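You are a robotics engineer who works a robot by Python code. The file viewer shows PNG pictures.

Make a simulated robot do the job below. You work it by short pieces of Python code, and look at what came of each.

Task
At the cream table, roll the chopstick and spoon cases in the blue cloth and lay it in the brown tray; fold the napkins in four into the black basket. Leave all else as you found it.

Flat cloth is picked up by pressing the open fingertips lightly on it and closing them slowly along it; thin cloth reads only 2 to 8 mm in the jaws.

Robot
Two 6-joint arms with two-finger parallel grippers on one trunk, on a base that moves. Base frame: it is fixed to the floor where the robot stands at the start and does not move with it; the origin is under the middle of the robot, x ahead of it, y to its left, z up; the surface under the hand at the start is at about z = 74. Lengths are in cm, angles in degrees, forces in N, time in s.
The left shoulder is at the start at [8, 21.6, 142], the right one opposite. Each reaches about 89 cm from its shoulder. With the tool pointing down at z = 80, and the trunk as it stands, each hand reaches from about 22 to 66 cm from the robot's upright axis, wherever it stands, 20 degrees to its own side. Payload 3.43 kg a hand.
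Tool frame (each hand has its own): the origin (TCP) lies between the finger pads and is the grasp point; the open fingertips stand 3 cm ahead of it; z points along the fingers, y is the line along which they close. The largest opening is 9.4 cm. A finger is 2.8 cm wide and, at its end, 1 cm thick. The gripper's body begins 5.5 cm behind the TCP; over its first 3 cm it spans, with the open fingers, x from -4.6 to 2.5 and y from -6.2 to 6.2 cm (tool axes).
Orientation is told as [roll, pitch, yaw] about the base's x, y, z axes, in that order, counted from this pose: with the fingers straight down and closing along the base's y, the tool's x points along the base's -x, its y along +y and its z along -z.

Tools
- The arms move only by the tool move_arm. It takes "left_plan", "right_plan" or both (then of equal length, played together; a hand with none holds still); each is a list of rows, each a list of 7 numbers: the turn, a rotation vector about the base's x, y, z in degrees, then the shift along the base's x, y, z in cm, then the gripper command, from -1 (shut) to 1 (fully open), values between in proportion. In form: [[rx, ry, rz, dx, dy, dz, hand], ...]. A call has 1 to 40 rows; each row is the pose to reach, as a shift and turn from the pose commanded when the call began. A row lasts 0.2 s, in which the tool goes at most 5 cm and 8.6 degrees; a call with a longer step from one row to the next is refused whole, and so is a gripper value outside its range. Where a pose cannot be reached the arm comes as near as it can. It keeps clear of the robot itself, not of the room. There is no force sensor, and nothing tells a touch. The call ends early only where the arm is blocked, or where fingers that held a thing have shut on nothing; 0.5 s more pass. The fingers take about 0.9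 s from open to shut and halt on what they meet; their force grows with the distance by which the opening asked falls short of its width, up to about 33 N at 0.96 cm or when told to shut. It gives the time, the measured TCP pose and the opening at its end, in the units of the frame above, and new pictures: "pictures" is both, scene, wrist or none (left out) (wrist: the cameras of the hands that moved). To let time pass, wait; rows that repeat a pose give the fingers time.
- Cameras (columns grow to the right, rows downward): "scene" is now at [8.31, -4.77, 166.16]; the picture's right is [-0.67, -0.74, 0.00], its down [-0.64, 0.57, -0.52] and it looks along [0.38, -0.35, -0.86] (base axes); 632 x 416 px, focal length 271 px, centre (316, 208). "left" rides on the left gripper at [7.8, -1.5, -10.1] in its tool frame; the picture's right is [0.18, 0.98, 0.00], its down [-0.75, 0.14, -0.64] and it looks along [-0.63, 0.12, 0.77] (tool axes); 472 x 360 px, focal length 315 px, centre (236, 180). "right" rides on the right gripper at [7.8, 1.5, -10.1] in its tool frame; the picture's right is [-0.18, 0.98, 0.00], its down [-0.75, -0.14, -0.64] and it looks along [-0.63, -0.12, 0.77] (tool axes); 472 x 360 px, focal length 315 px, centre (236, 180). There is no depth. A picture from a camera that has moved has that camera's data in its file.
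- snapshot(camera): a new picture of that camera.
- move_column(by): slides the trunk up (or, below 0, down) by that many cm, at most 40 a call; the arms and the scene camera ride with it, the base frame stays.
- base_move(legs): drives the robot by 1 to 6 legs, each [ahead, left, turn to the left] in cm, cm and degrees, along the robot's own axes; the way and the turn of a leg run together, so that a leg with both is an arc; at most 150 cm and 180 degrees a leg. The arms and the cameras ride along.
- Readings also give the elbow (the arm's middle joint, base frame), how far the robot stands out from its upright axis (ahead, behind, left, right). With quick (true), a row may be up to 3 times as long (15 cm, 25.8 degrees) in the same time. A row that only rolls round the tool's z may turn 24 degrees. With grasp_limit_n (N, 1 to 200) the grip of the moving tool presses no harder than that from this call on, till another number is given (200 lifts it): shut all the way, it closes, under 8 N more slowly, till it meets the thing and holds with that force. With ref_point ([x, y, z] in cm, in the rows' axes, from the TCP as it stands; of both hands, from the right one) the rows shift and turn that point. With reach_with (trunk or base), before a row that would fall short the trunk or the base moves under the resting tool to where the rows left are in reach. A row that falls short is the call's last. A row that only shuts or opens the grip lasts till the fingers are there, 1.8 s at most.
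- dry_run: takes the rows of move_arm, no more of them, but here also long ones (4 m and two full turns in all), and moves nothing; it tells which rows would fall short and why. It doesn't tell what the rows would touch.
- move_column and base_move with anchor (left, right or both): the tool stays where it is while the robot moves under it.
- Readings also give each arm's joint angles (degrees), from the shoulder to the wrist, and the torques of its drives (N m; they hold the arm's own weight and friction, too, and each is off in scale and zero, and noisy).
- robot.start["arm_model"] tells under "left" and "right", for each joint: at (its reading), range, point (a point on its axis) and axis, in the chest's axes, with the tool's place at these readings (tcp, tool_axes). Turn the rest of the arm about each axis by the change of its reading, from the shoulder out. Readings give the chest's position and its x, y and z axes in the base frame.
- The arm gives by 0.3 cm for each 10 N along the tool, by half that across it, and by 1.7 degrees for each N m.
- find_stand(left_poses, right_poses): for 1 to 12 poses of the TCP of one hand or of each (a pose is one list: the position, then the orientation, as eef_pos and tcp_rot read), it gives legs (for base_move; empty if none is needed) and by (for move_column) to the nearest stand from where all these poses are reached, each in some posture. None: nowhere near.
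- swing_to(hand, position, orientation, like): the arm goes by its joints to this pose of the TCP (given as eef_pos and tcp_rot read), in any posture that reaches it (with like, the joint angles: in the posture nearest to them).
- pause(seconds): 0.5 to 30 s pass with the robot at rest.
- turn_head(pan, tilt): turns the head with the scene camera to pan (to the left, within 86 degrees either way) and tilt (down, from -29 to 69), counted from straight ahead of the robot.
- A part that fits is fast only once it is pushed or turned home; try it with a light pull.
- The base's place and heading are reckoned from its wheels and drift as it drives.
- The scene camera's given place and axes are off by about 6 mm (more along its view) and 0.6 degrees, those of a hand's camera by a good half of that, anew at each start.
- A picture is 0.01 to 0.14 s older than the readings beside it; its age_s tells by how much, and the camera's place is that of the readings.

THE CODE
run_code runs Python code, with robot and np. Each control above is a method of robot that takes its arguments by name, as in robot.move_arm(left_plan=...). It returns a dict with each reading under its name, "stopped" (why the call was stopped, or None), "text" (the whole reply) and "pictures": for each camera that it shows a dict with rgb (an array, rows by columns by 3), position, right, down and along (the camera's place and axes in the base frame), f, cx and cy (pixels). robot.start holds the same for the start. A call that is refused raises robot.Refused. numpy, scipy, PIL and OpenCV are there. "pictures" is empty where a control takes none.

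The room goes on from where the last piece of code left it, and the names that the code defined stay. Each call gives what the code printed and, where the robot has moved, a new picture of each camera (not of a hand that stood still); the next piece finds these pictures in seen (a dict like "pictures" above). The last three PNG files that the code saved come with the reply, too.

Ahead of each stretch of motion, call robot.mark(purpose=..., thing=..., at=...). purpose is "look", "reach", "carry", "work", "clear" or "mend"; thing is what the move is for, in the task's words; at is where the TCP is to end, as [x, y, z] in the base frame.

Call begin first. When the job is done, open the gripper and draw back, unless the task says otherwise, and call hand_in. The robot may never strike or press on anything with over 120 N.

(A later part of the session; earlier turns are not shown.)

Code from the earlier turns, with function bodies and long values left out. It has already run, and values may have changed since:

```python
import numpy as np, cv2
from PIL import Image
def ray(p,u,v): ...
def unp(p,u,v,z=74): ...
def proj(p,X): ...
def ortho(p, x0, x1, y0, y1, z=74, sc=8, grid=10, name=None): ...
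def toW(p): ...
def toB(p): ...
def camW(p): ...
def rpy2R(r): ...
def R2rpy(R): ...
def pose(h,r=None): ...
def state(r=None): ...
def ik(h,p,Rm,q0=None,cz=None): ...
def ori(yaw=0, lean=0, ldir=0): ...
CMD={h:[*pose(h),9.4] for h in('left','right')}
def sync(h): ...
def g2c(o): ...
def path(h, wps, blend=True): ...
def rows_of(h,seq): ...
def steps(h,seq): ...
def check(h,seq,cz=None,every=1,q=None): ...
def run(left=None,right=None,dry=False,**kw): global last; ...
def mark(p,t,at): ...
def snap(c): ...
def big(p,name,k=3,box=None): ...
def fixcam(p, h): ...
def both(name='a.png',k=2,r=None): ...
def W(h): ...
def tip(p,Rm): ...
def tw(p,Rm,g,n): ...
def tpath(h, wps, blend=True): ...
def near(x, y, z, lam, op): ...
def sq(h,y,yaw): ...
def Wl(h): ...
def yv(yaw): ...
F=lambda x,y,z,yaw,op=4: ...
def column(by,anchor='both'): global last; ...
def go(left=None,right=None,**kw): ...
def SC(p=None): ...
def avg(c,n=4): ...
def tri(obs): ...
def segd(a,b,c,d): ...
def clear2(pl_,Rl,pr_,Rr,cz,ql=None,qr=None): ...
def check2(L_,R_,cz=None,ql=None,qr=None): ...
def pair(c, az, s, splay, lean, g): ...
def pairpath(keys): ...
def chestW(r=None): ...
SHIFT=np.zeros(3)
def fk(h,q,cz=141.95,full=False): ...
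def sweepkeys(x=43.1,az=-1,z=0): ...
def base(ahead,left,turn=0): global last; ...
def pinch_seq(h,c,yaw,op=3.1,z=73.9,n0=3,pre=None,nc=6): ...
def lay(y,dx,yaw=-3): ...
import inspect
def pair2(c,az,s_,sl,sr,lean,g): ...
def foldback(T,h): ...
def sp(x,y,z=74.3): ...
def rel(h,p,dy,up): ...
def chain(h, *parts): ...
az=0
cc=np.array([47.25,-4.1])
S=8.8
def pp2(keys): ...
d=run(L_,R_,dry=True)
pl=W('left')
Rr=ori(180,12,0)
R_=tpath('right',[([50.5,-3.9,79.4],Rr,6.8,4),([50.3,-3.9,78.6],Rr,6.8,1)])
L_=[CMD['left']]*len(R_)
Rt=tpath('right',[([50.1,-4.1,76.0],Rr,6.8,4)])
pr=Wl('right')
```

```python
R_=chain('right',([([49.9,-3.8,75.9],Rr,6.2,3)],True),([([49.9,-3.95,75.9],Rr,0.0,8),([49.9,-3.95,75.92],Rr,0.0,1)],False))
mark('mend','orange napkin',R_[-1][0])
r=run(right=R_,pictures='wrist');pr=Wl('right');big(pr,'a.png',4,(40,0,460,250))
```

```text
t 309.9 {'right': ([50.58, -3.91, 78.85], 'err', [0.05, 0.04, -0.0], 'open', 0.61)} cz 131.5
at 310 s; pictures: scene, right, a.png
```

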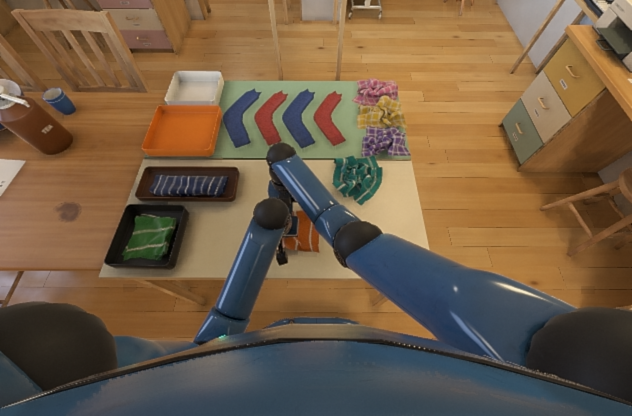

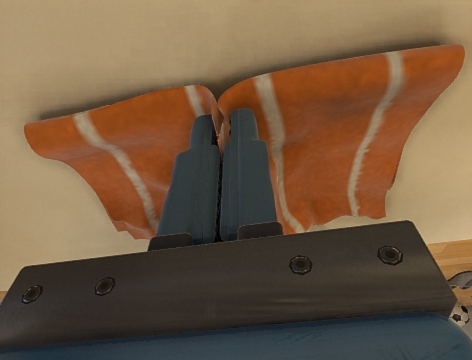

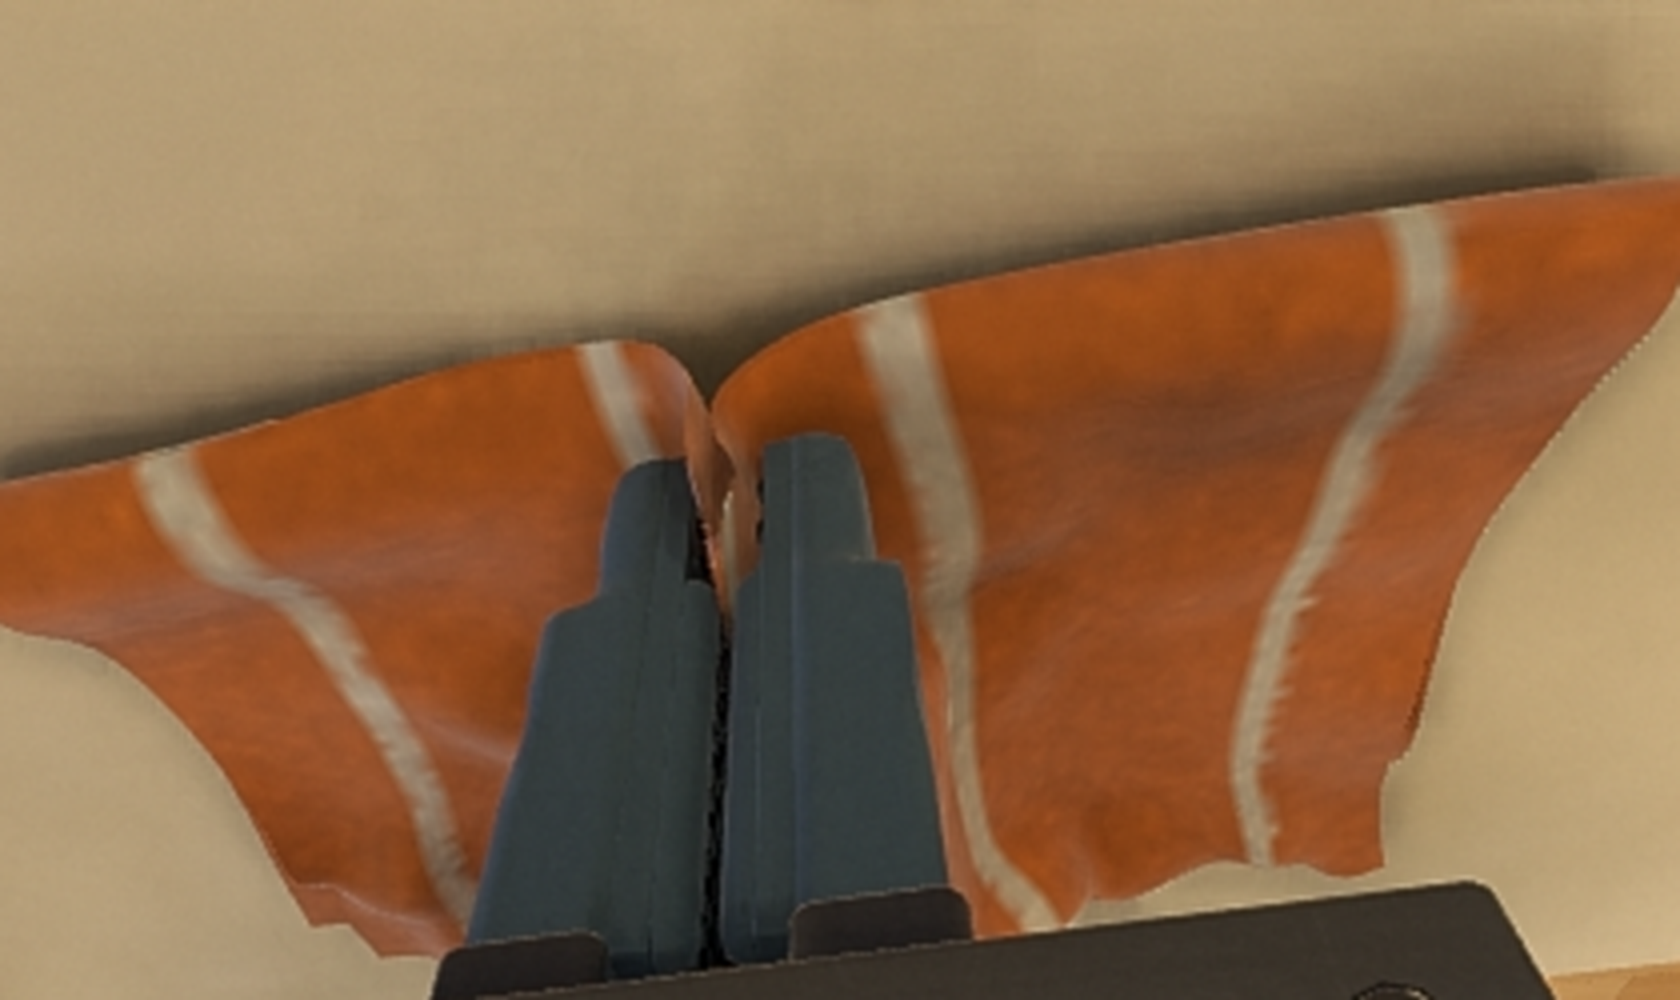

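```python
DZ=-1.0
def pp3(keys,dz=DZ):
    L_,R_=pp2(keys)
    out=[]
    for (p,Rm,g),(pl_,Rl,gl) in zip(R_,L_):
        up=-(Rm[:,2]+Rl[:,2]);up/=np.linalg.norm(up)
        out.append((p+dz*up,Rm,g))
    return L_,out
for h in ('left','right'):
    p,Rm=pose(h)[:2];print(h,np.round(p+3*Rm[:,2],2))
L1,R1=pp3([([46.0,-3.7,79.35],-2,8.3,13,12,0,0,0),([46.0,-3.7,79.36],-2,8.3,13,12,0,0,1),([45.8,-3.2,82.5],-2,8.4,13,12,0,0,3)])
R0_=path('right',[(R1[0][0],R1[0][1],0,3)])
L_=[CMD['left']]*2+L1;R_=R0_[:2]+R1
check2(L_,R_); d=run(L_,R_,dry=True)
if 'every row' in d['text']:
    mark('work','orange napkin',L_[-1][0])
    r=run(L_,R_,pictures='both');both('w.png')
```

```text
left [41.88 -3.55 79.31]
right [49.94 -3.9  75.92]
cz 131.5 ik left 0.0 3 right 0.0 3 min clearance 1.4 0 ql [ -21.   -6.    0.  121.   -4. -103.   18.] qr [ -34.   37.    0.   60.    7. -106. -143.]
every row is in reach
t 315.1 {'left': ([40.94, -2.98, 85.48], 'err', [0.02, 0.05, 0.06], 'open', 0.23), 'right': ([50.58, -3.36, 84.47], 'err', [-0.05, 0.01, 0.04], 'open', 0.61)} cz 131.5
at 315 s; pictures: scene, right, left, w.png
```

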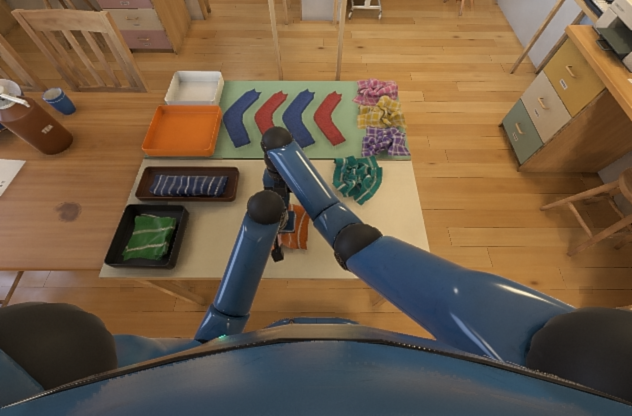

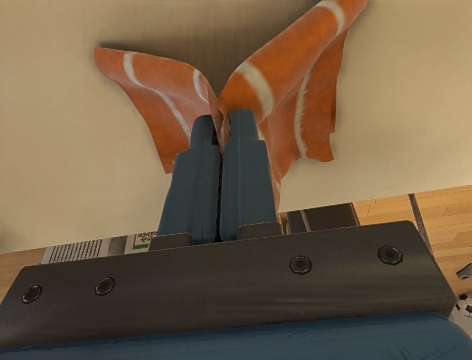

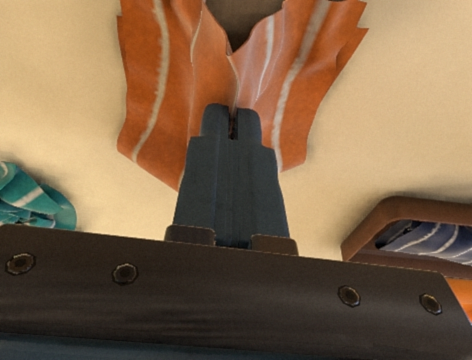

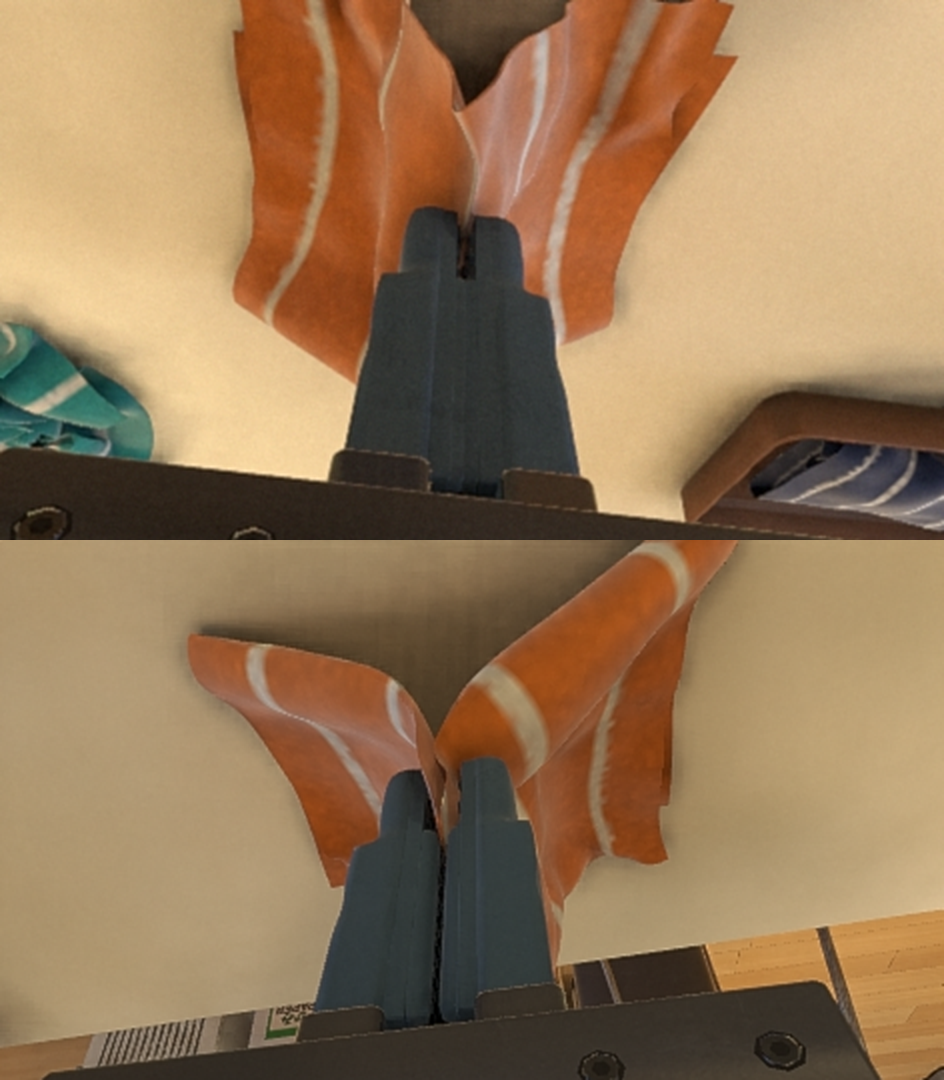

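```python
mark('carry','orange napkin',[38.6,6.6,96])
column(5.6,anchor=None)
for h in CMD: CMD[h][2]=0
L_,R_=pp3([([45.8,-3.2,88.1],-2,8.4,13,12,0,0,0),([44.8,0,92],-2,8.4,13,12,8,0,4),([43.5,6.6,93.3],-1,8.4,13,12,18,0,5)])
check2(L_,R_); d=run(L_,R_,dry=True)
if 'every row' in d['text']:
    r=run(L_,R_,pictures='both');both('w.png');s=SC();big(s,'s.png',4,(100,150,360,300))
```

```text
column [5.74, -45.08, 137.1] None [array([-0.02,  0.03,  5.56]), array([-0.04,  0.02,  5.55])]
cz 137.1 ik left 0.0 1 right 0.0 6 min clearance 1.7 0 ql [ -18.   -8.    0.  132.  -23. -114.    4.] qr [ -38.   37.    0.   67.   22. -101. -138.]
every row is in reach
t 319.1 {'left': ([38.61, 5.75, 96.17], 'err', [0.0, -0.03, 0.09], 'open', 0.23), 'right': ([48.31, 5.82, 95.23], 'err', [-0.01, -0.1, 0.09], 'open', 0.61)} cz 137.1
at 320 s; pictures: scene, right, left, w.png, s.png
```

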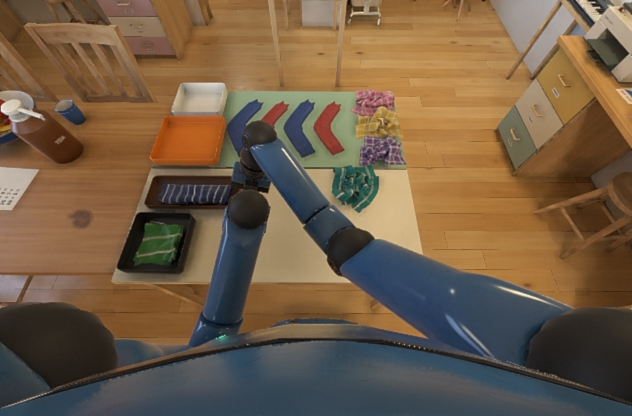

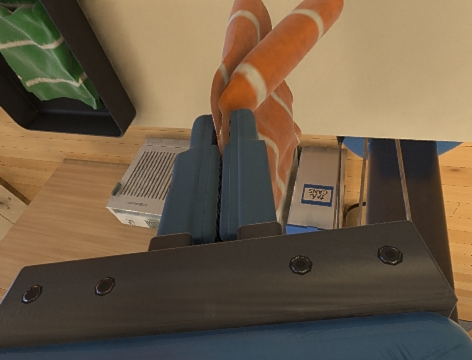

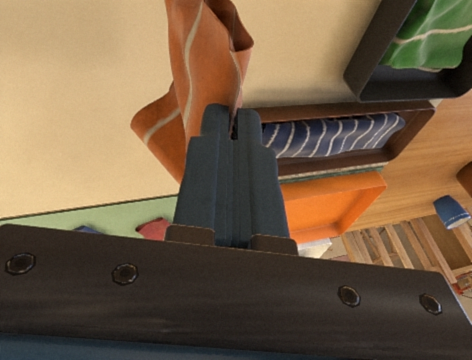

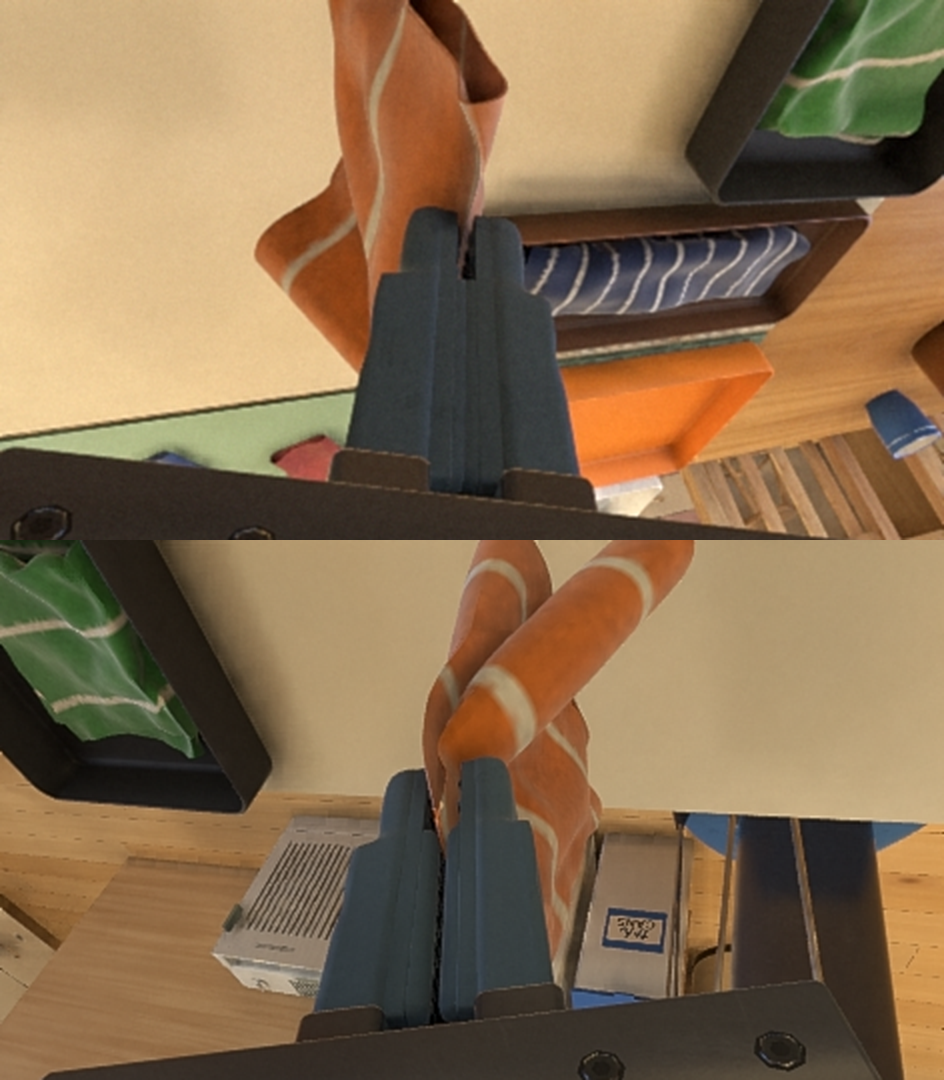

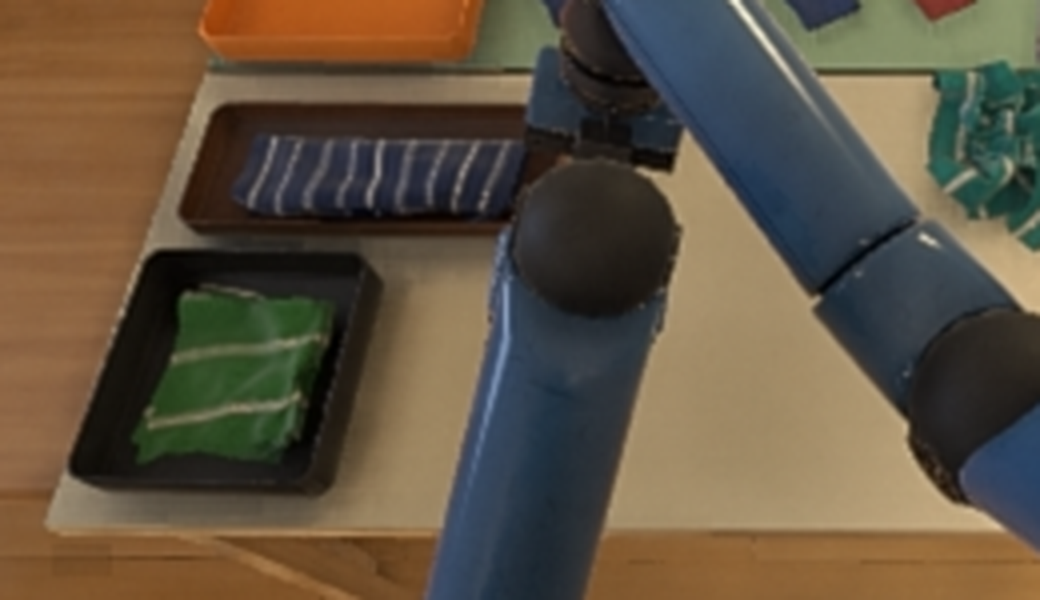

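```python
pl=Wl('left');pr=Wl('right')
big(pr,'a.png',4,(150,0,400,240));big(pl,'b.png',4,(100,0,320,200))
print('s5 right half',tri([(pl,144,141.5),(pr,315,14)]))
print('end right half',tri([(pl,128.5,124),(pr,341,0)]))
for z in (80,82,84,86):print(z,np.round(unp(pl,128.5,124,z),1),np.round(unp(pl,144,141.5,z),1),np.round(unp(pr,315,14,z),1),'left half s1',np.round(unp(pr,250,13,z),1))
for z in (86,88,90):print(z,np.round(unp(pr,252,75,z),1),np.round(unp(pr,224,70,z),1))
```

```text
s5 right half (array([49.33,  3.34, 84.42]), [array([2.3, 0.1]), array([ 3.5, -0.2])])
end right half (array([49.07,  2.19, 82.43]), [array([ 1.4, -0. ]), array([ 2.1, -0.1])])
80 [51.4  2.  80. ] [54.   3.3 80. ] [47.2  4.1 80. ] left half s1 [47.6  8.7 80. ]
82 [49.5  2.1 82. ] [51.9  3.2 82. ] [48.2  3.8 82. ] left half s1 [48.5  8.  82. ]
84 [47.5  2.1 84. ] [49.7  3.2 84. ] [49.1  3.6 84. ] left half s1 [49.5  7.4 84. ]
86 [45.6  2.1 86. ] [47.6  3.1 86. ] [50.1  3.3 86. ] left half s1 [50.4  6.7 86. ]
86 [46.6  7.2 86. ] [47.  9. 86.]
88 [48.   6.5 88. ] [48.3  8.1 88. ]
90 [49.3  5.8 90. ] [49.6  7.1 90. ]
at 320 s; pictures: a.png, b.png
```

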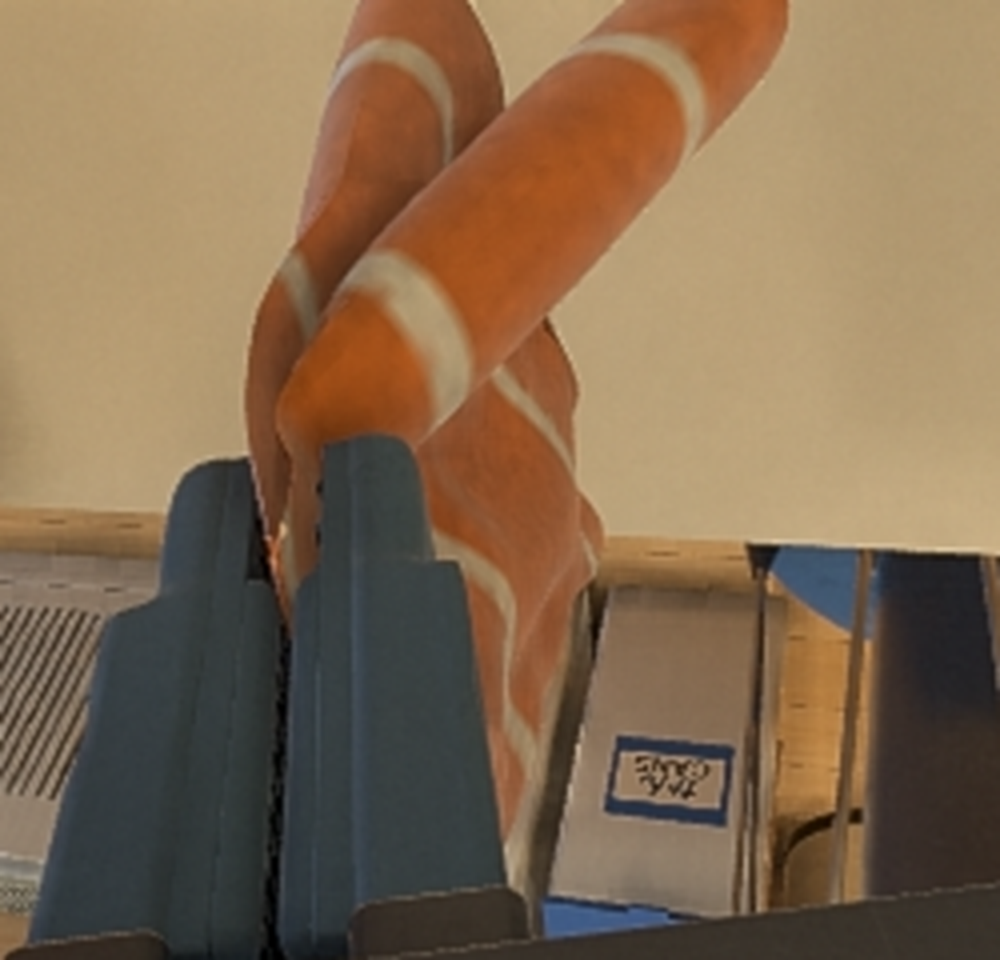

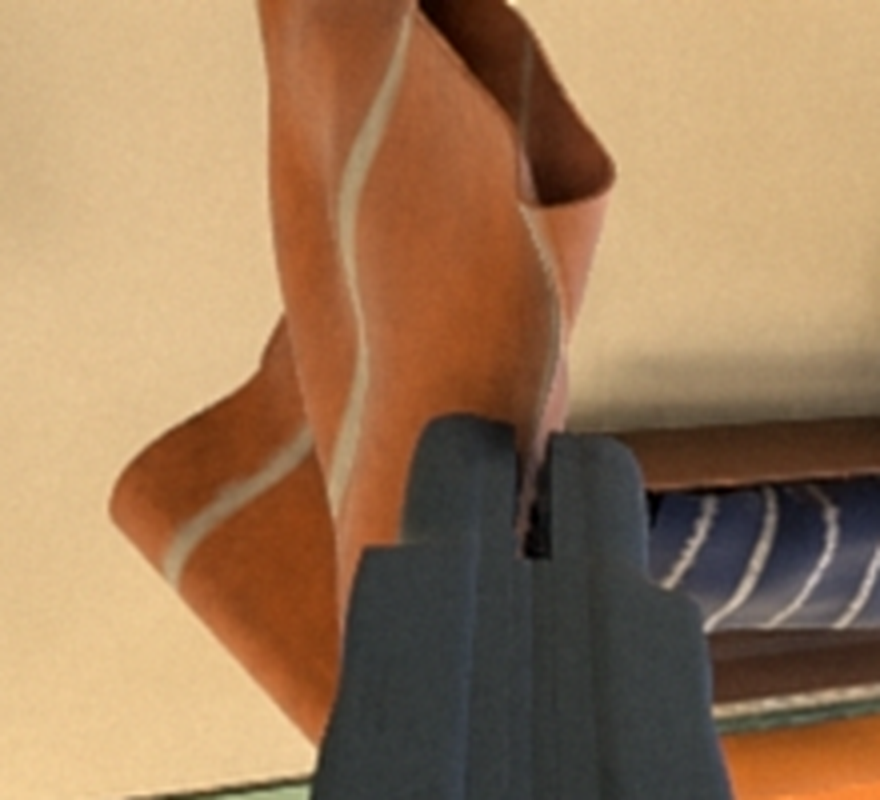

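```python
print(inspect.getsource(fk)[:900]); print(SHIFT, chestW()[0])
def sweep(X,S,dz,y0=53.0,off=1.0,sl=13,sr=12):
    keys=[([X,y0-3,93.0],-1,S,sl,sr,22,0,0),([X,y0,91.2],-1,S,sl,sr,26,0,2),([X,y0,87.6],-1,S,sl,sr,26,0,2),([X,49,86.4],-1,S,sl,sr,26,0,3),([X,45,86.2+dz*.3],-1,S,sl,sr,26,0,3),
          ([X,41,83.6+dz*.6],-1,S,sl,sr,26,0,3),([X,37.2,79.8+dz],-1,S,sl,sr,26,0,3),([X,34.3,76.0+dz],-1,S,sl,sr,26,0,3)]
    L_,R_=pp2(keys);n=len(R_);out=[]
    for i,(p,Rm,g) in enumerate(R_):
        a=np.radians(np.interp(i,[0,5,n-1],[22,30,80]))
        out.append((p+off*np.array([0,np.sin(a),-np.cos(a)]),Rm,g))
    return L_,out
L_,R_=sweep(43.2,8.4,1.3)
```

```text
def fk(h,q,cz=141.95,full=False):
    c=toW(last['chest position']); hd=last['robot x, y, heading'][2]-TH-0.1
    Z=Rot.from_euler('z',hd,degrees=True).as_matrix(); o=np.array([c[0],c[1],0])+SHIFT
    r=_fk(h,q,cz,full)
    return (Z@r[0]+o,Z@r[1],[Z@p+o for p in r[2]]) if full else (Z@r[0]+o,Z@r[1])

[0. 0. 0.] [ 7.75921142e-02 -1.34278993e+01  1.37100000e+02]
at 320 s; pictures: none, as the robot has not moved
```

```python
for by in (20.7,22.5,24):
    SHIFT[:]=[0,by+13.43,0]
    ql=qr=None;o=[]
    for (a,Ra,_),(b,Rb,_) in zip(L_,R_):
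        ql,el,qr,er,d=clear2(a,Ra,b,Rb,137.1,ql,qr);o.append((round(el,1),round(er,1),round(d,1),round(qr[0]),round(ql[5])))
    print(by,[tuple(map(float,x)) for x in o[::2]])
# the green's sweep for comparison
SHIFT[:]=[0,20.7+13.43,0]
Lg,Rg=pairpath([([42.8,47.5,92.3],-1,10,11,24,0,0),([42.8,49.8,88.5],-1,10,11,26,0,2),([42.8,49,86],-1,10,11,26,0,2),([42.8,45,86],-1,10,11,26,0,2),([42.8,41,83.6],-1,10,11,26,0,2),([42.8,37.2,79.8],-1,10,11,26,0,2),([42.8,34.3,76],-1,10,11,26,0,2)])
ql=qr=None;o=[]
for (a,Ra,_),(b,Rb,_) in zip(Lg,Rg):
    ql,el,qr,er,d=clear2(a,Ra,b,Rb,137.1,ql,qr);o.append(tuple(map(float,(round(el,1),round(er,1),round(d,1),round(qr[0]),round(ql[5])))))
print('green',o)
SHIFT[:]=0
```

```text
20.7 [(0.0, 0.0, 3.8, -45.0, -103.0), (0.0, 0.0, 3.8, -45.0, -96.0), (0.0, 0.5, 3.5, -45.0, -93.0), (0.0, 0.7, 4.4, -43.0, -95.0), (0.0, 2.1, 5.1, -41.0, -98.0), (0.0, 3.3, 5.2, -38.0, -100.0), (0.0, 3.7, 5.3, -36.0, -100.0), (0.0, 3.9, 5.4, -34.0, -99.0), (0.0, 3.7, 5.6, -32.0, -97.0), (0.0, 3.1, 5.7, -30.0, -94.0)]
22.5 [(0.0, 0.0, 3.5, -44.0, -104.0), (0.0, 0.0, 3.8, -44.0, -98.0), (0.0, 0.0, 3.8, -44.0, -95.0), (0.0, 0.0, 3.1, -41.0, -97.0), (0.0, 0.0, 2.3, -39.0, -100.0), (0.0, 0.0, 1.7, -37.0, -102.0), (0.0, 0.0, 1.1, -35.0, -101.0), (0.0, 0.0, 0.5, -33.0, -100.0), (0.0, 0.0, 0.2, -31.0, -98.0), (0.0, 0.0, 0.2, -29.0, -96.0)]
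24 [(0.0, 0.0, 3.3, -43.0, -106.0), (0.0, 0.0, 3.4, -43.0, -99.0), (0.0, 0.0, 3.5, -43.0, -96.0), (0.0, 0.0, 2.7, -40.0, -98.0), (0.0, 0.0, 2.0, -38.0, -101.0), (0.0, 0.0, 1.3, -36.0, -103.0), (0.0, 0.0, 0.7, -34.0, -103.0), (0.0, 0.0, 0.1, -31.0, -102.0), (0.0, 0.0, -0.3, -29.0, -100.0), (0.0, 0.0, -0.3, -27.0, -97.0)]
green [(0.0, 0.0, 3.8, -42.0, -104.0), (0.0, 0.0, 4.0, -43.0, -100.0), (0.0, 0.0, 4.1, -43.0, -97.0), (0.0, 0.0, 4.1, -42.0, -97.0), (0.0, 0.0, 3.7, -41.0, -98.0), (0.0, 0.0, 3.1, -39.0, -101.0), (0.0, 0.0, 2.7, -38.0, -101.0), (0.0, 0.0, 2.3, -36.0, -101.0), (0.0, 0.0, 2.0, -34.0, -100.0), (0.0, 0.0, 1.7, -33.0, -98.0), (0.0, 0.0, 1.6, -31.0, -97.0), (0.0, 0.0, 1.7, -30.0, -95.0)]
at 320 s; pictures: none, as the robot has not moved
```

```python
def scan(L_,R_,by,cz):
    SHIFT[:]=[0,by-chestW()[0][1],0];o=[]
    try:
        for (a,Ra,_),(b,Rb,_) in zip(L_,R_):
            ql,el,qr,er,d=clear2(a,Ra,b,Rb,cz,[-20,0,0,110,-20,-100,0],[-38,35,0,60,22,-100,-138]);o.append(tuple(map(float,(round(el,1),round(er,1),round(d,1),round(qr[0]),round(qr[3]),round(ql[5])))))
    finally: SHIFT[:]=0
    return o
for by,sl,sr,cz in ((20.7,13,12,137.1),(20.7,16,13,137.1),(20.7,16,15,137.1),(20.7,16,15,140)):
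    L_,R_=sweep(43.2,8.4,1.3,52.8,1.0,sl,sr)
    print(by,sl,sr,cz,scan(L_[::3],R_[::3],by,cz))
```

```text
20.7 13 12 137.1 [(0.0, 0.0, 3.8, -45.0, 38.0, -103.0), (0.0, 0.5, 3.5, -45.0, 12.0, -93.0), (0.0, 0.0, 3.5, -43.0, 34.0, -95.0), (0.0, 0.0, 2.4, -40.0, 50.0, -99.0), (0.0, 0.0, 1.6, -37.0, 55.0, -100.0), (0.0, 0.0, 0.9, -33.0, 55.0, -98.0), (0.0, 0.0, 0.8, -31.0, 51.0, -94.0)]
20.7 16 13 137.1 [(0.0, 0.0, 4.6, -45.0, 36.0, -99.0), (0.0, 0.8, 4.0, -45.0, 12.0, -89.0), (0.0, 0.0, 4.6, -42.0, 30.0, -91.0), (0.0, 0.0, 3.5, -40.0, 48.0, -96.0), (0.0, 0.0, 2.6, -36.0, 53.0, -96.0), (0.0, 0.0, 1.9, -33.0, 54.0, -95.0), (0.0, 0.0, 2.0, -31.0, 49.0, -92.0)]
20.7 16 15 137.1 [(0.0, 0.0, 5.0, -44.0, 29.0, -99.0), (0.0, 1.4, 4.0, -45.0, 12.0, -89.0), (0.0, 0.0, 5.0, -42.0, 21.0, -91.0), (0.0, 0.0, 4.0, -39.0, 44.0, -96.0), (0.0, 0.0, 3.0, -36.0, 50.0, -96.0), (0.0, 0.0, 2.3, -33.0, 50.0, -95.0), (0.0, 0.0, 2.5, -30.0, 45.0, -92.0)]
20.7 16 15 140 [(0.0, 0.3, 4.7, -44.0, 12.0, -94.0), (0.0, 2.5, 3.3, -45.0, 12.0, -85.0), (0.0, 1.0, 4.2, -42.0, 12.0, -86.0), (0.0, 0.0, 4.6, -39.0, 33.0, -91.0), (0.0, 0.0, 3.6, -36.0, 41.0, -92.0), (0.0, 0.0, 3.2, -33.0, 41.0, -91.0), (0.0, 0.0, 4.0, -30.0, 32.0, -87.0)]
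at 320 s; pictures: none, as the robot has not moved
```

```python
mark('carry','orange napkin',[38.6,40.5,96])
base(0,34.7)
for h in CMD: CMD[h][2]=0
state()
s=SC();ortho(s,25,75,10,65,z=78.6,sc=16,grid=5,name='o.png')
pl=W('left');pr=W('right')
Image.fromarray(np.hstack([pl['rgb'],pr['rgb']])).resize((1888,720),Image.LANCZOS).save('w.png')
```

```text
base [12.94, -10.34, -12.0] None [  0.15  21.89 137.1 ] [61.0, 41.0, 33.0, 34.0]
left [38.76 40.88 96.11] [ 18.4 -12.3  -5.1] open 0.23 q [-18.1, -7.9, 0.0, 131.4, -22.9, -114.1, 4.1]
right [48.41 40.99 95.17] [ -18.3  -11.2 -177.6] open 0.61 q [-38.1, 36.5, 0.0, 67.5, 21.8, -101.2, -138.1]
chest [  0.15  21.89 137.1 ] t 323.0 stopped None
at 324 s; pictures: scene, right, left, o.png, w.png
```

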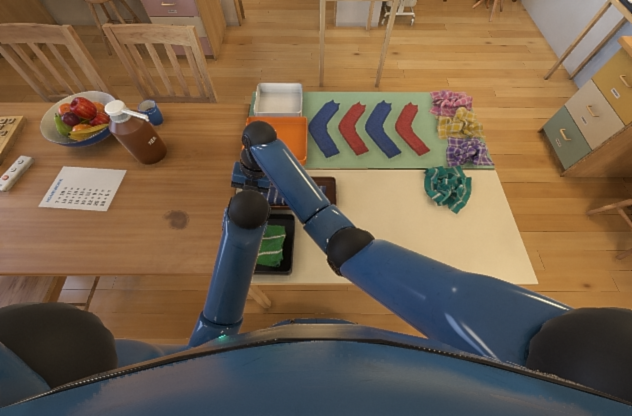

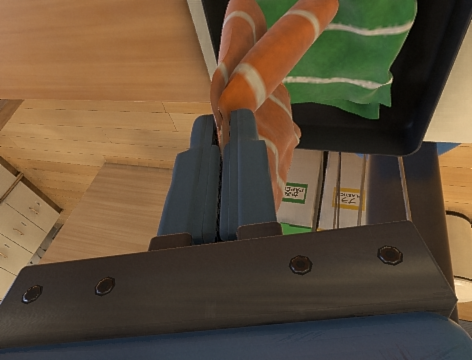

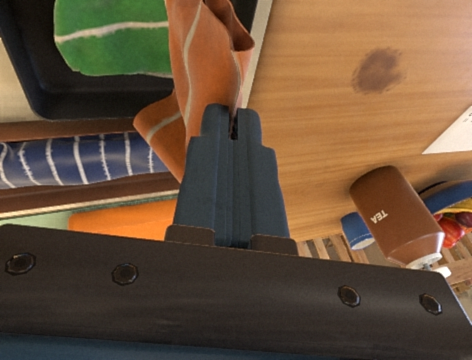

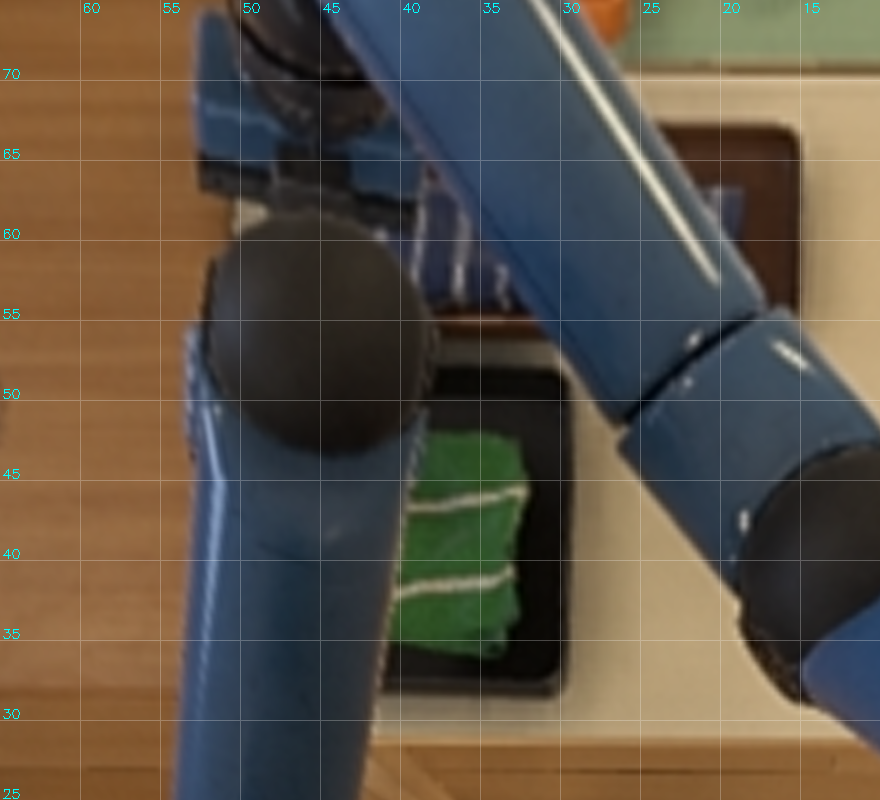

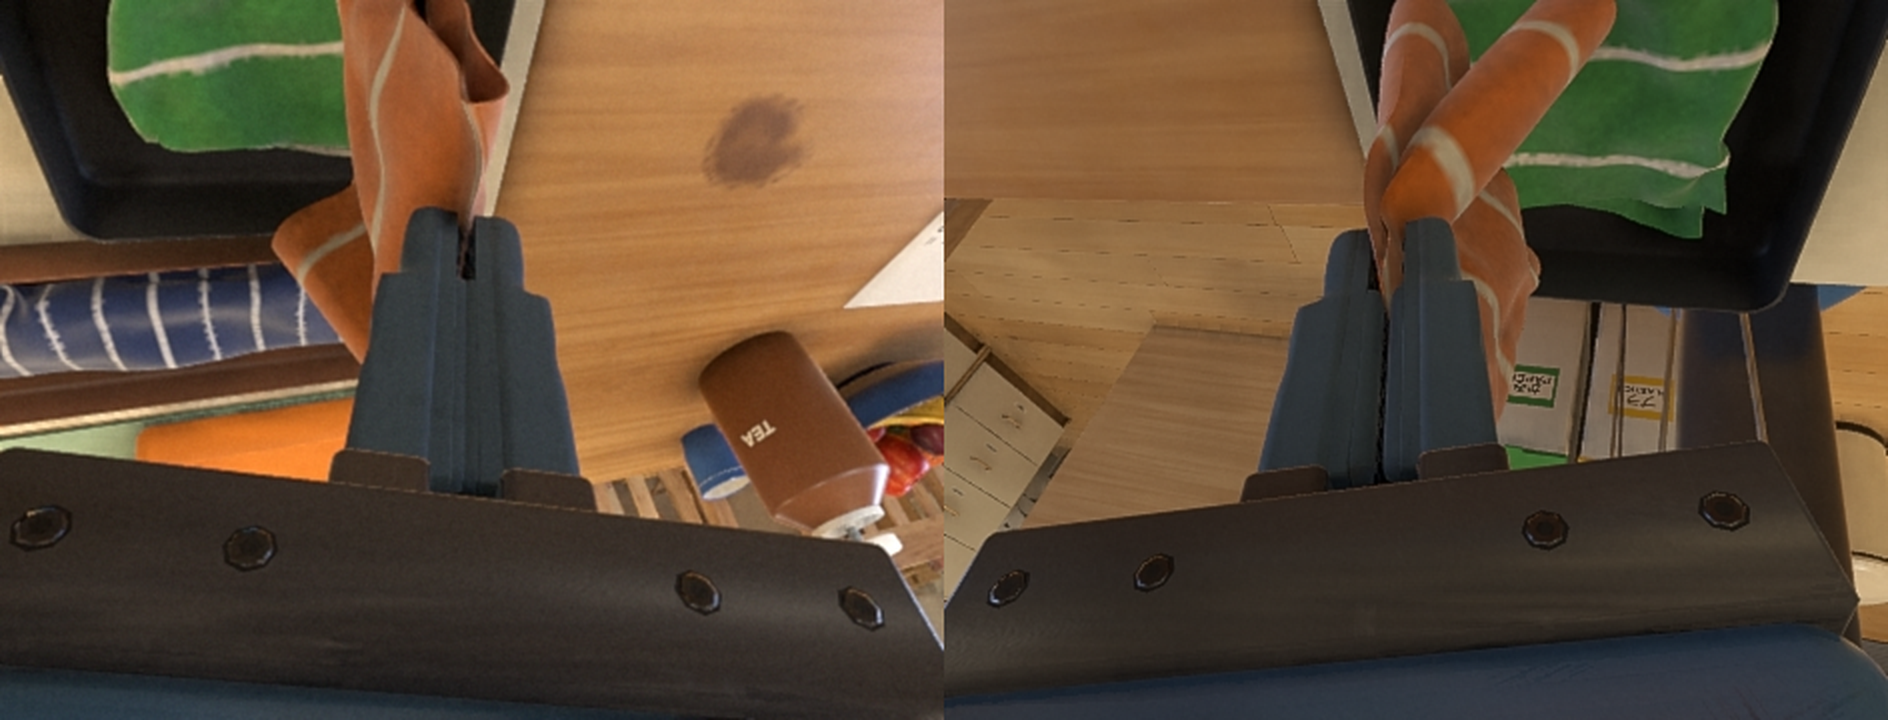

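```python
X=43.2;S=8.4
def offs(R_,angs,off=1.0):
    return [(p+off*np.array([0,np.sin(np.radians(a)),-np.cos(np.radians(a))]),Rm,g) for (p,Rm,g),a in zip(R_,angs)]
keys=[([43.6,41.7,93.25],-1,S,13,12,18,0,0),([X,49.5,92.8],-1,S,14,11,24,0,4),([X,53,91],-1,S,15,10,26,0,2),([X,53,87.6],-1,S,16,10,26,0,2),([X,48.5,86.8],-1,S,16,12,26,0,3),([X,45,86.4],-1,S,16,14,26,0,2)]
L_,R_=pp2(keys);R_=offs(R_,np.linspace(18,40,len(R_)))
print(scan(L_,R_,chestW()[0][1],137.1)); d=run(L_,R_,dry=True)
if 'every row' in d['text']:
    mark('carry','orange napkin',[38.4,33,80])
    r=run(L_,R_,pictures='both');pl=Wl('left');pr=Wl('right');both('w.png')
```

```text
[(0.0, 0.0, 2.7, -39.0, 64.0, -112.0), (0.0, 0.0, 2.9, -40.0, 61.0, -110.0), (0.0, 0.0, 3.2, -42.0, 58.0, -108.0), (0.0, 0.0, 3.4, -43.0, 54.0, -106.0), (0.0, 0.0, 3.7, -44.0, 47.0, -102.0), (0.0, 0.0, 3.8, -45.0, 41.0, -98.0), (0.0, 0.0, 3.9, -45.0, 35.0, -94.0), (0.0, 0.0, 4.0, -45.0, 28.0, -90.0), (0.0, 0.0, 4.1, -44.0, 31.0, -91.0), (0.0, 0.0, 4.2, -43.0, 38.0, -92.0), (0.0, 0.0, 4.0, -41.0, 43.0, -94.0), (0.0, 0.0, 3.7, -40.0, 46.0, -95.0), (0.0, 0.0, 3.5, -38.0, 49.0, -97.0)]
every row is in reach
t 330.4 {'left': ([38.16, 43.78, 89.01], 'err', [0.01, -0.04, 0.02], 'open', 0.23), 'right': ([48.07, 44.22, 88.23], 'err', [-0.03, -0.07, -0.02], 'open', 0.61)} cz 137.1
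at 330 s; pictures: scene, right, left, w.png
```

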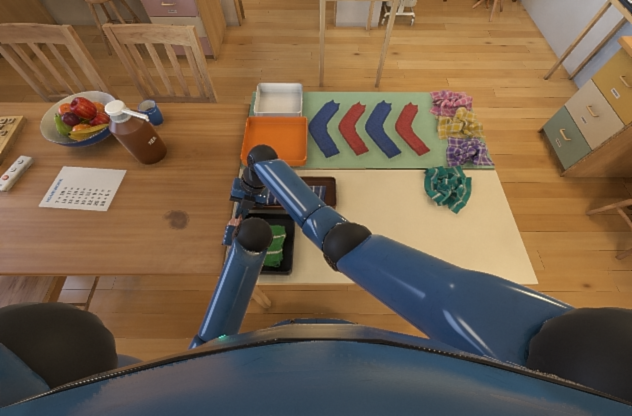

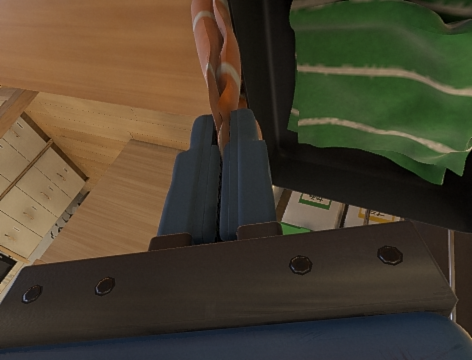

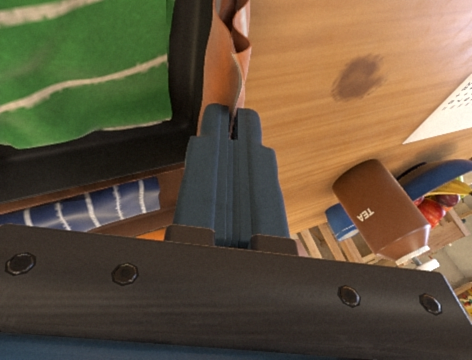

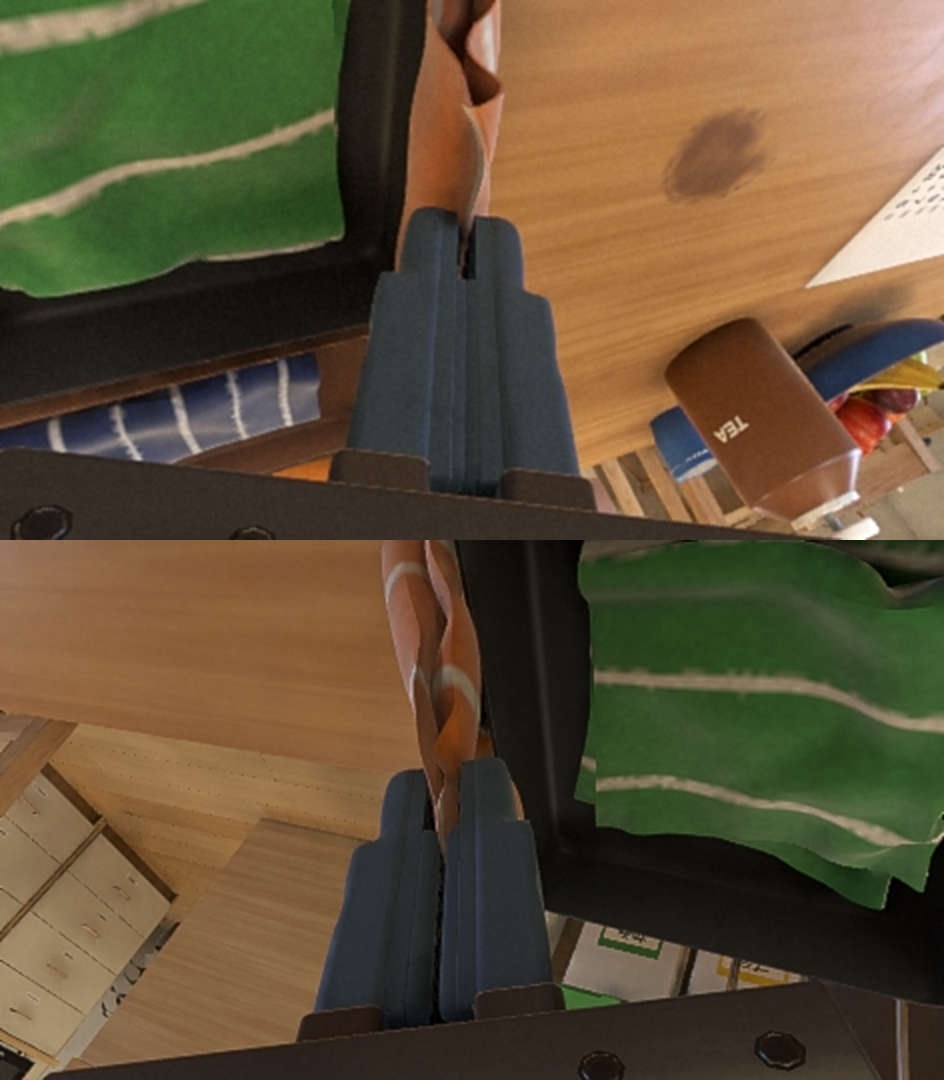

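```python
keys=[([X,45,86.4],-1,S,16,14,26,0,0),([X,41,84.3],-1,S,16,15,26,0,3),([X,37.2,80.9],-1,S,16,15,26,0,3),([X,34.2,77.5],-1,S,16,15,26,0,3)]
L_,R_=pp2(keys);R_=offs(R_,np.linspace(44,75,len(R_)))
print(scan(L_,R_,chestW()[0][1],137.1)); d=run(L_,R_,dry=True)
if 'every row' in d['text']:
    r=run(L_,R_,pictures='both');pl=Wl('left');pr=Wl('right');both('w.png')
    s=SC();ortho(s,25,60,20,58,z=76.5,sc=22,grid=5,name='o.png')
```

```text
[(0.0, 0.0, 3.2, -37.0, 51.0, -97.0), (0.0, 0.0, 3.0, -36.0, 52.0, -97.0), (0.0, 0.0, 2.7, -35.0, 53.0, -98.0), (0.0, 0.0, 2.4, -34.0, 53.0, -97.0), (0.0, 0.0, 2.1, -33.0, 53.0, -97.0), (0.0, 0.0, 2.0, -32.0, 52.0, -96.0), (0.0, 0.0, 1.9, -31.0, 52.0, -95.0), (0.0, 0.0, 1.8, -30.0, 50.0, -94.0), (0.0, 0.0, 1.9, -29.0, 49.0, -93.0)]
every row is in reach
t 332.7 {'left': ([38.21, 32.88, 80.1], 'err', [0.06, -0.14, 0.01], 'open', 0.23), 'right': ([48.16, 33.7, 79.87], 'err', [0.0, -0.11, 0.02], 'open', 0.61)} cz 137.1
at 333 s; pictures: scene, right, left, w.png, o.png
```

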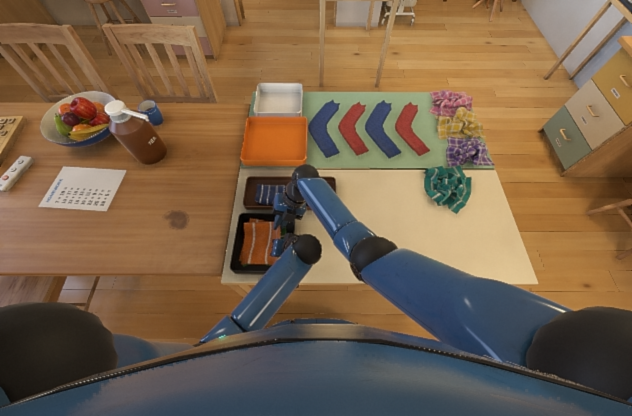

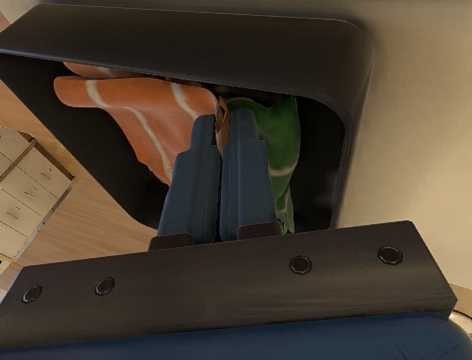

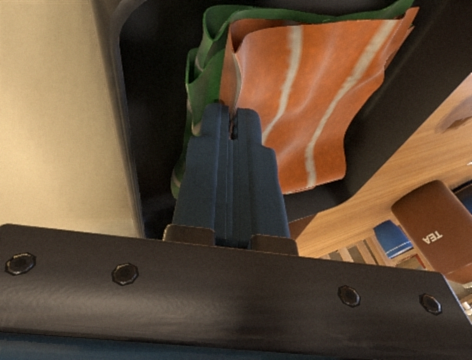

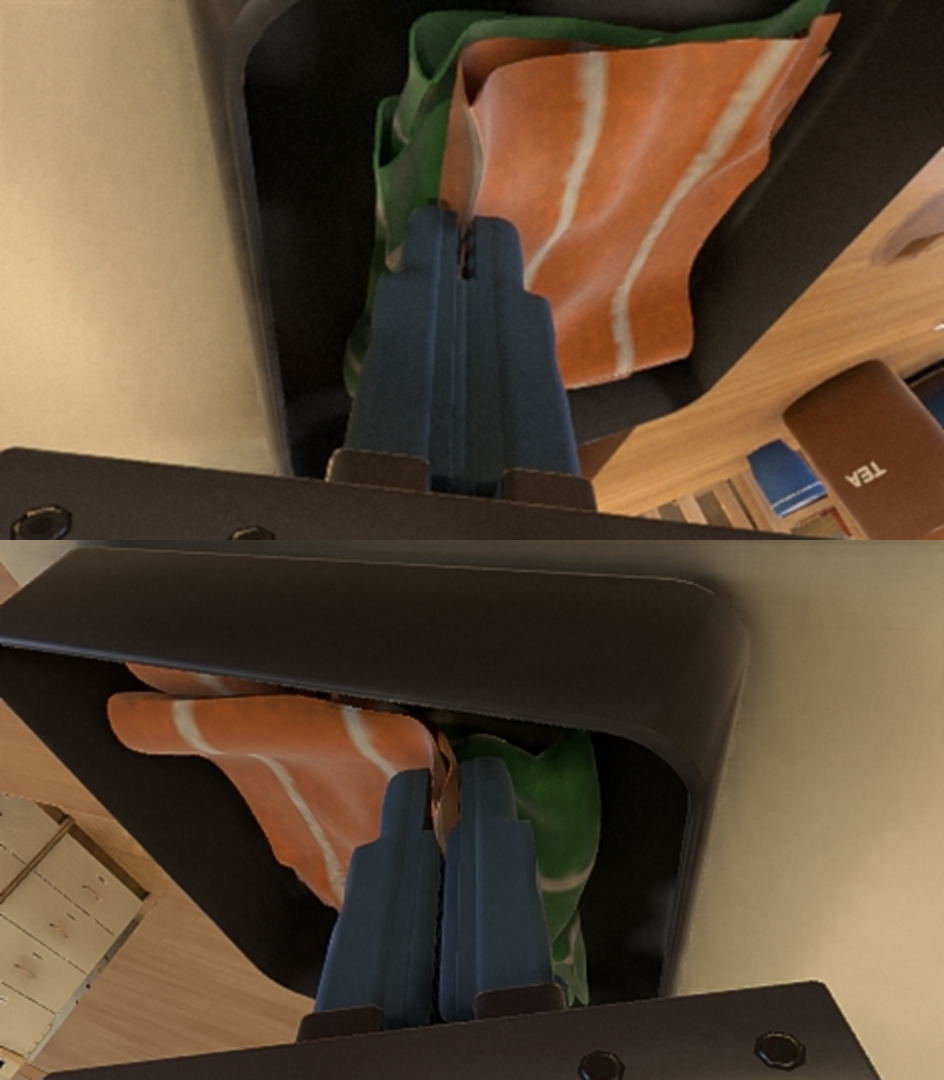

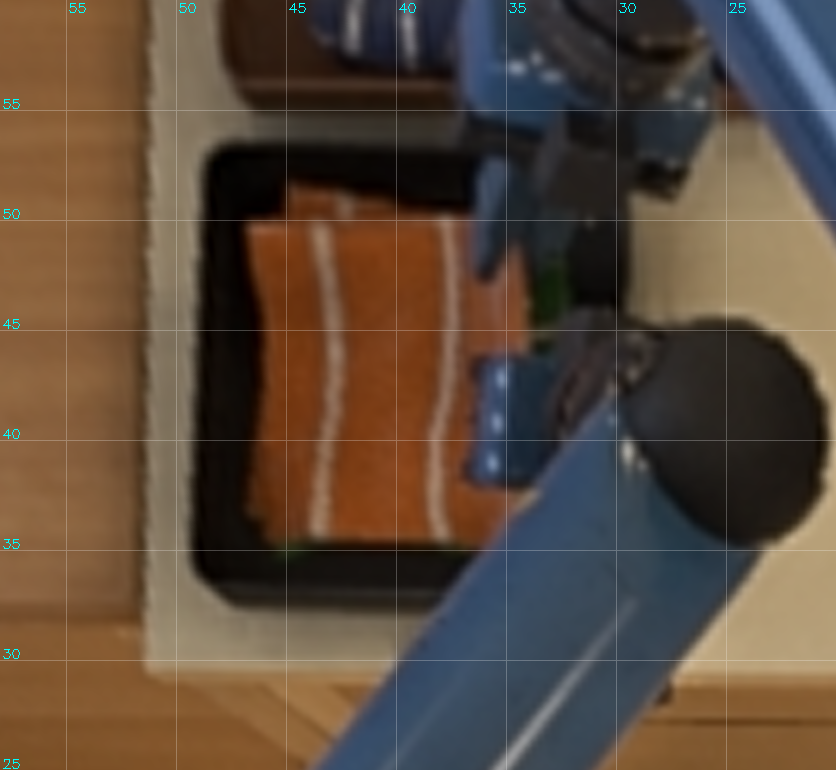

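```python
keys=[([X,34.2,77.5],-1,S,16,15,26,0,0),([X,34.1,77.4],-1,S,16,15,26,1.5,2),([X,34.0,77.5],-1,S,16,15,26,1.6,1),([X,32.9,79.6],-1,S+.2,16,15,26,1.7,2),([X,31.2,83],-1,S+2,15,13,22,2,2),([X+.5,27,89],-1,15,13,9,12,3.0,3)]
L_,R_=pp2(keys);R_=offs(R_,[75]*len(R_))
print(scan(L_,R_,chestW()[0][1],137.1)); d=run(L_,R_,dry=True)
if 'every row' in d['text']:
    mark('clear','orange napkin',L_[-1][0])
    r=run(L_,R_,pictures='both');pl=Wl('left');pr=Wl('right');both('w.png')
    s=SC();ortho(avg('scene',3) if False else s,25,60,20,58,z=76.8,sc=22,grid=5,name='o.png')
    ortho(s,48,82,-45,-10,z=75,sc=22,grid=5,name='t.png')
```

```text
[(0.0, 0.0, 2.0, -29.0, 48.0, -93.0), (0.0, 0.0, 1.9, -29.0, 49.0, -93.0), (0.0, 0.0, 1.9, -29.0, 49.0, -93.0), (0.0, 0.0, 1.5, -28.0, 52.0, -95.0), (0.0, 0.0, 0.9, -28.0, 57.0, -97.0), (0.0, 0.0, 0.5, -27.0, 62.0, -100.0), (0.0, 0.0, 0.3, -27.0, 67.0, -103.0), (0.0, 0.0, 0.4, -27.0, 71.0, -106.0), (0.0, 0.0, 0.7, -27.0, 74.0, -110.0), (0.0, 0.0, 1.3, -26.0, 77.0, -113.0)]
every row is in reach
t 340.1 {'left': ([35.49, 26.45, 91.9], 'err', [-0.02, -0.09, 0.04], 'open', 3.04), 'right': ([51.69, 27.1, 91.63], 'err', [0.03, -0.11, -0.01], 'open', 3.0)} cz 137.09
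at 340 s; pictures: scene, right, left, w.png, o.png, t.png
```

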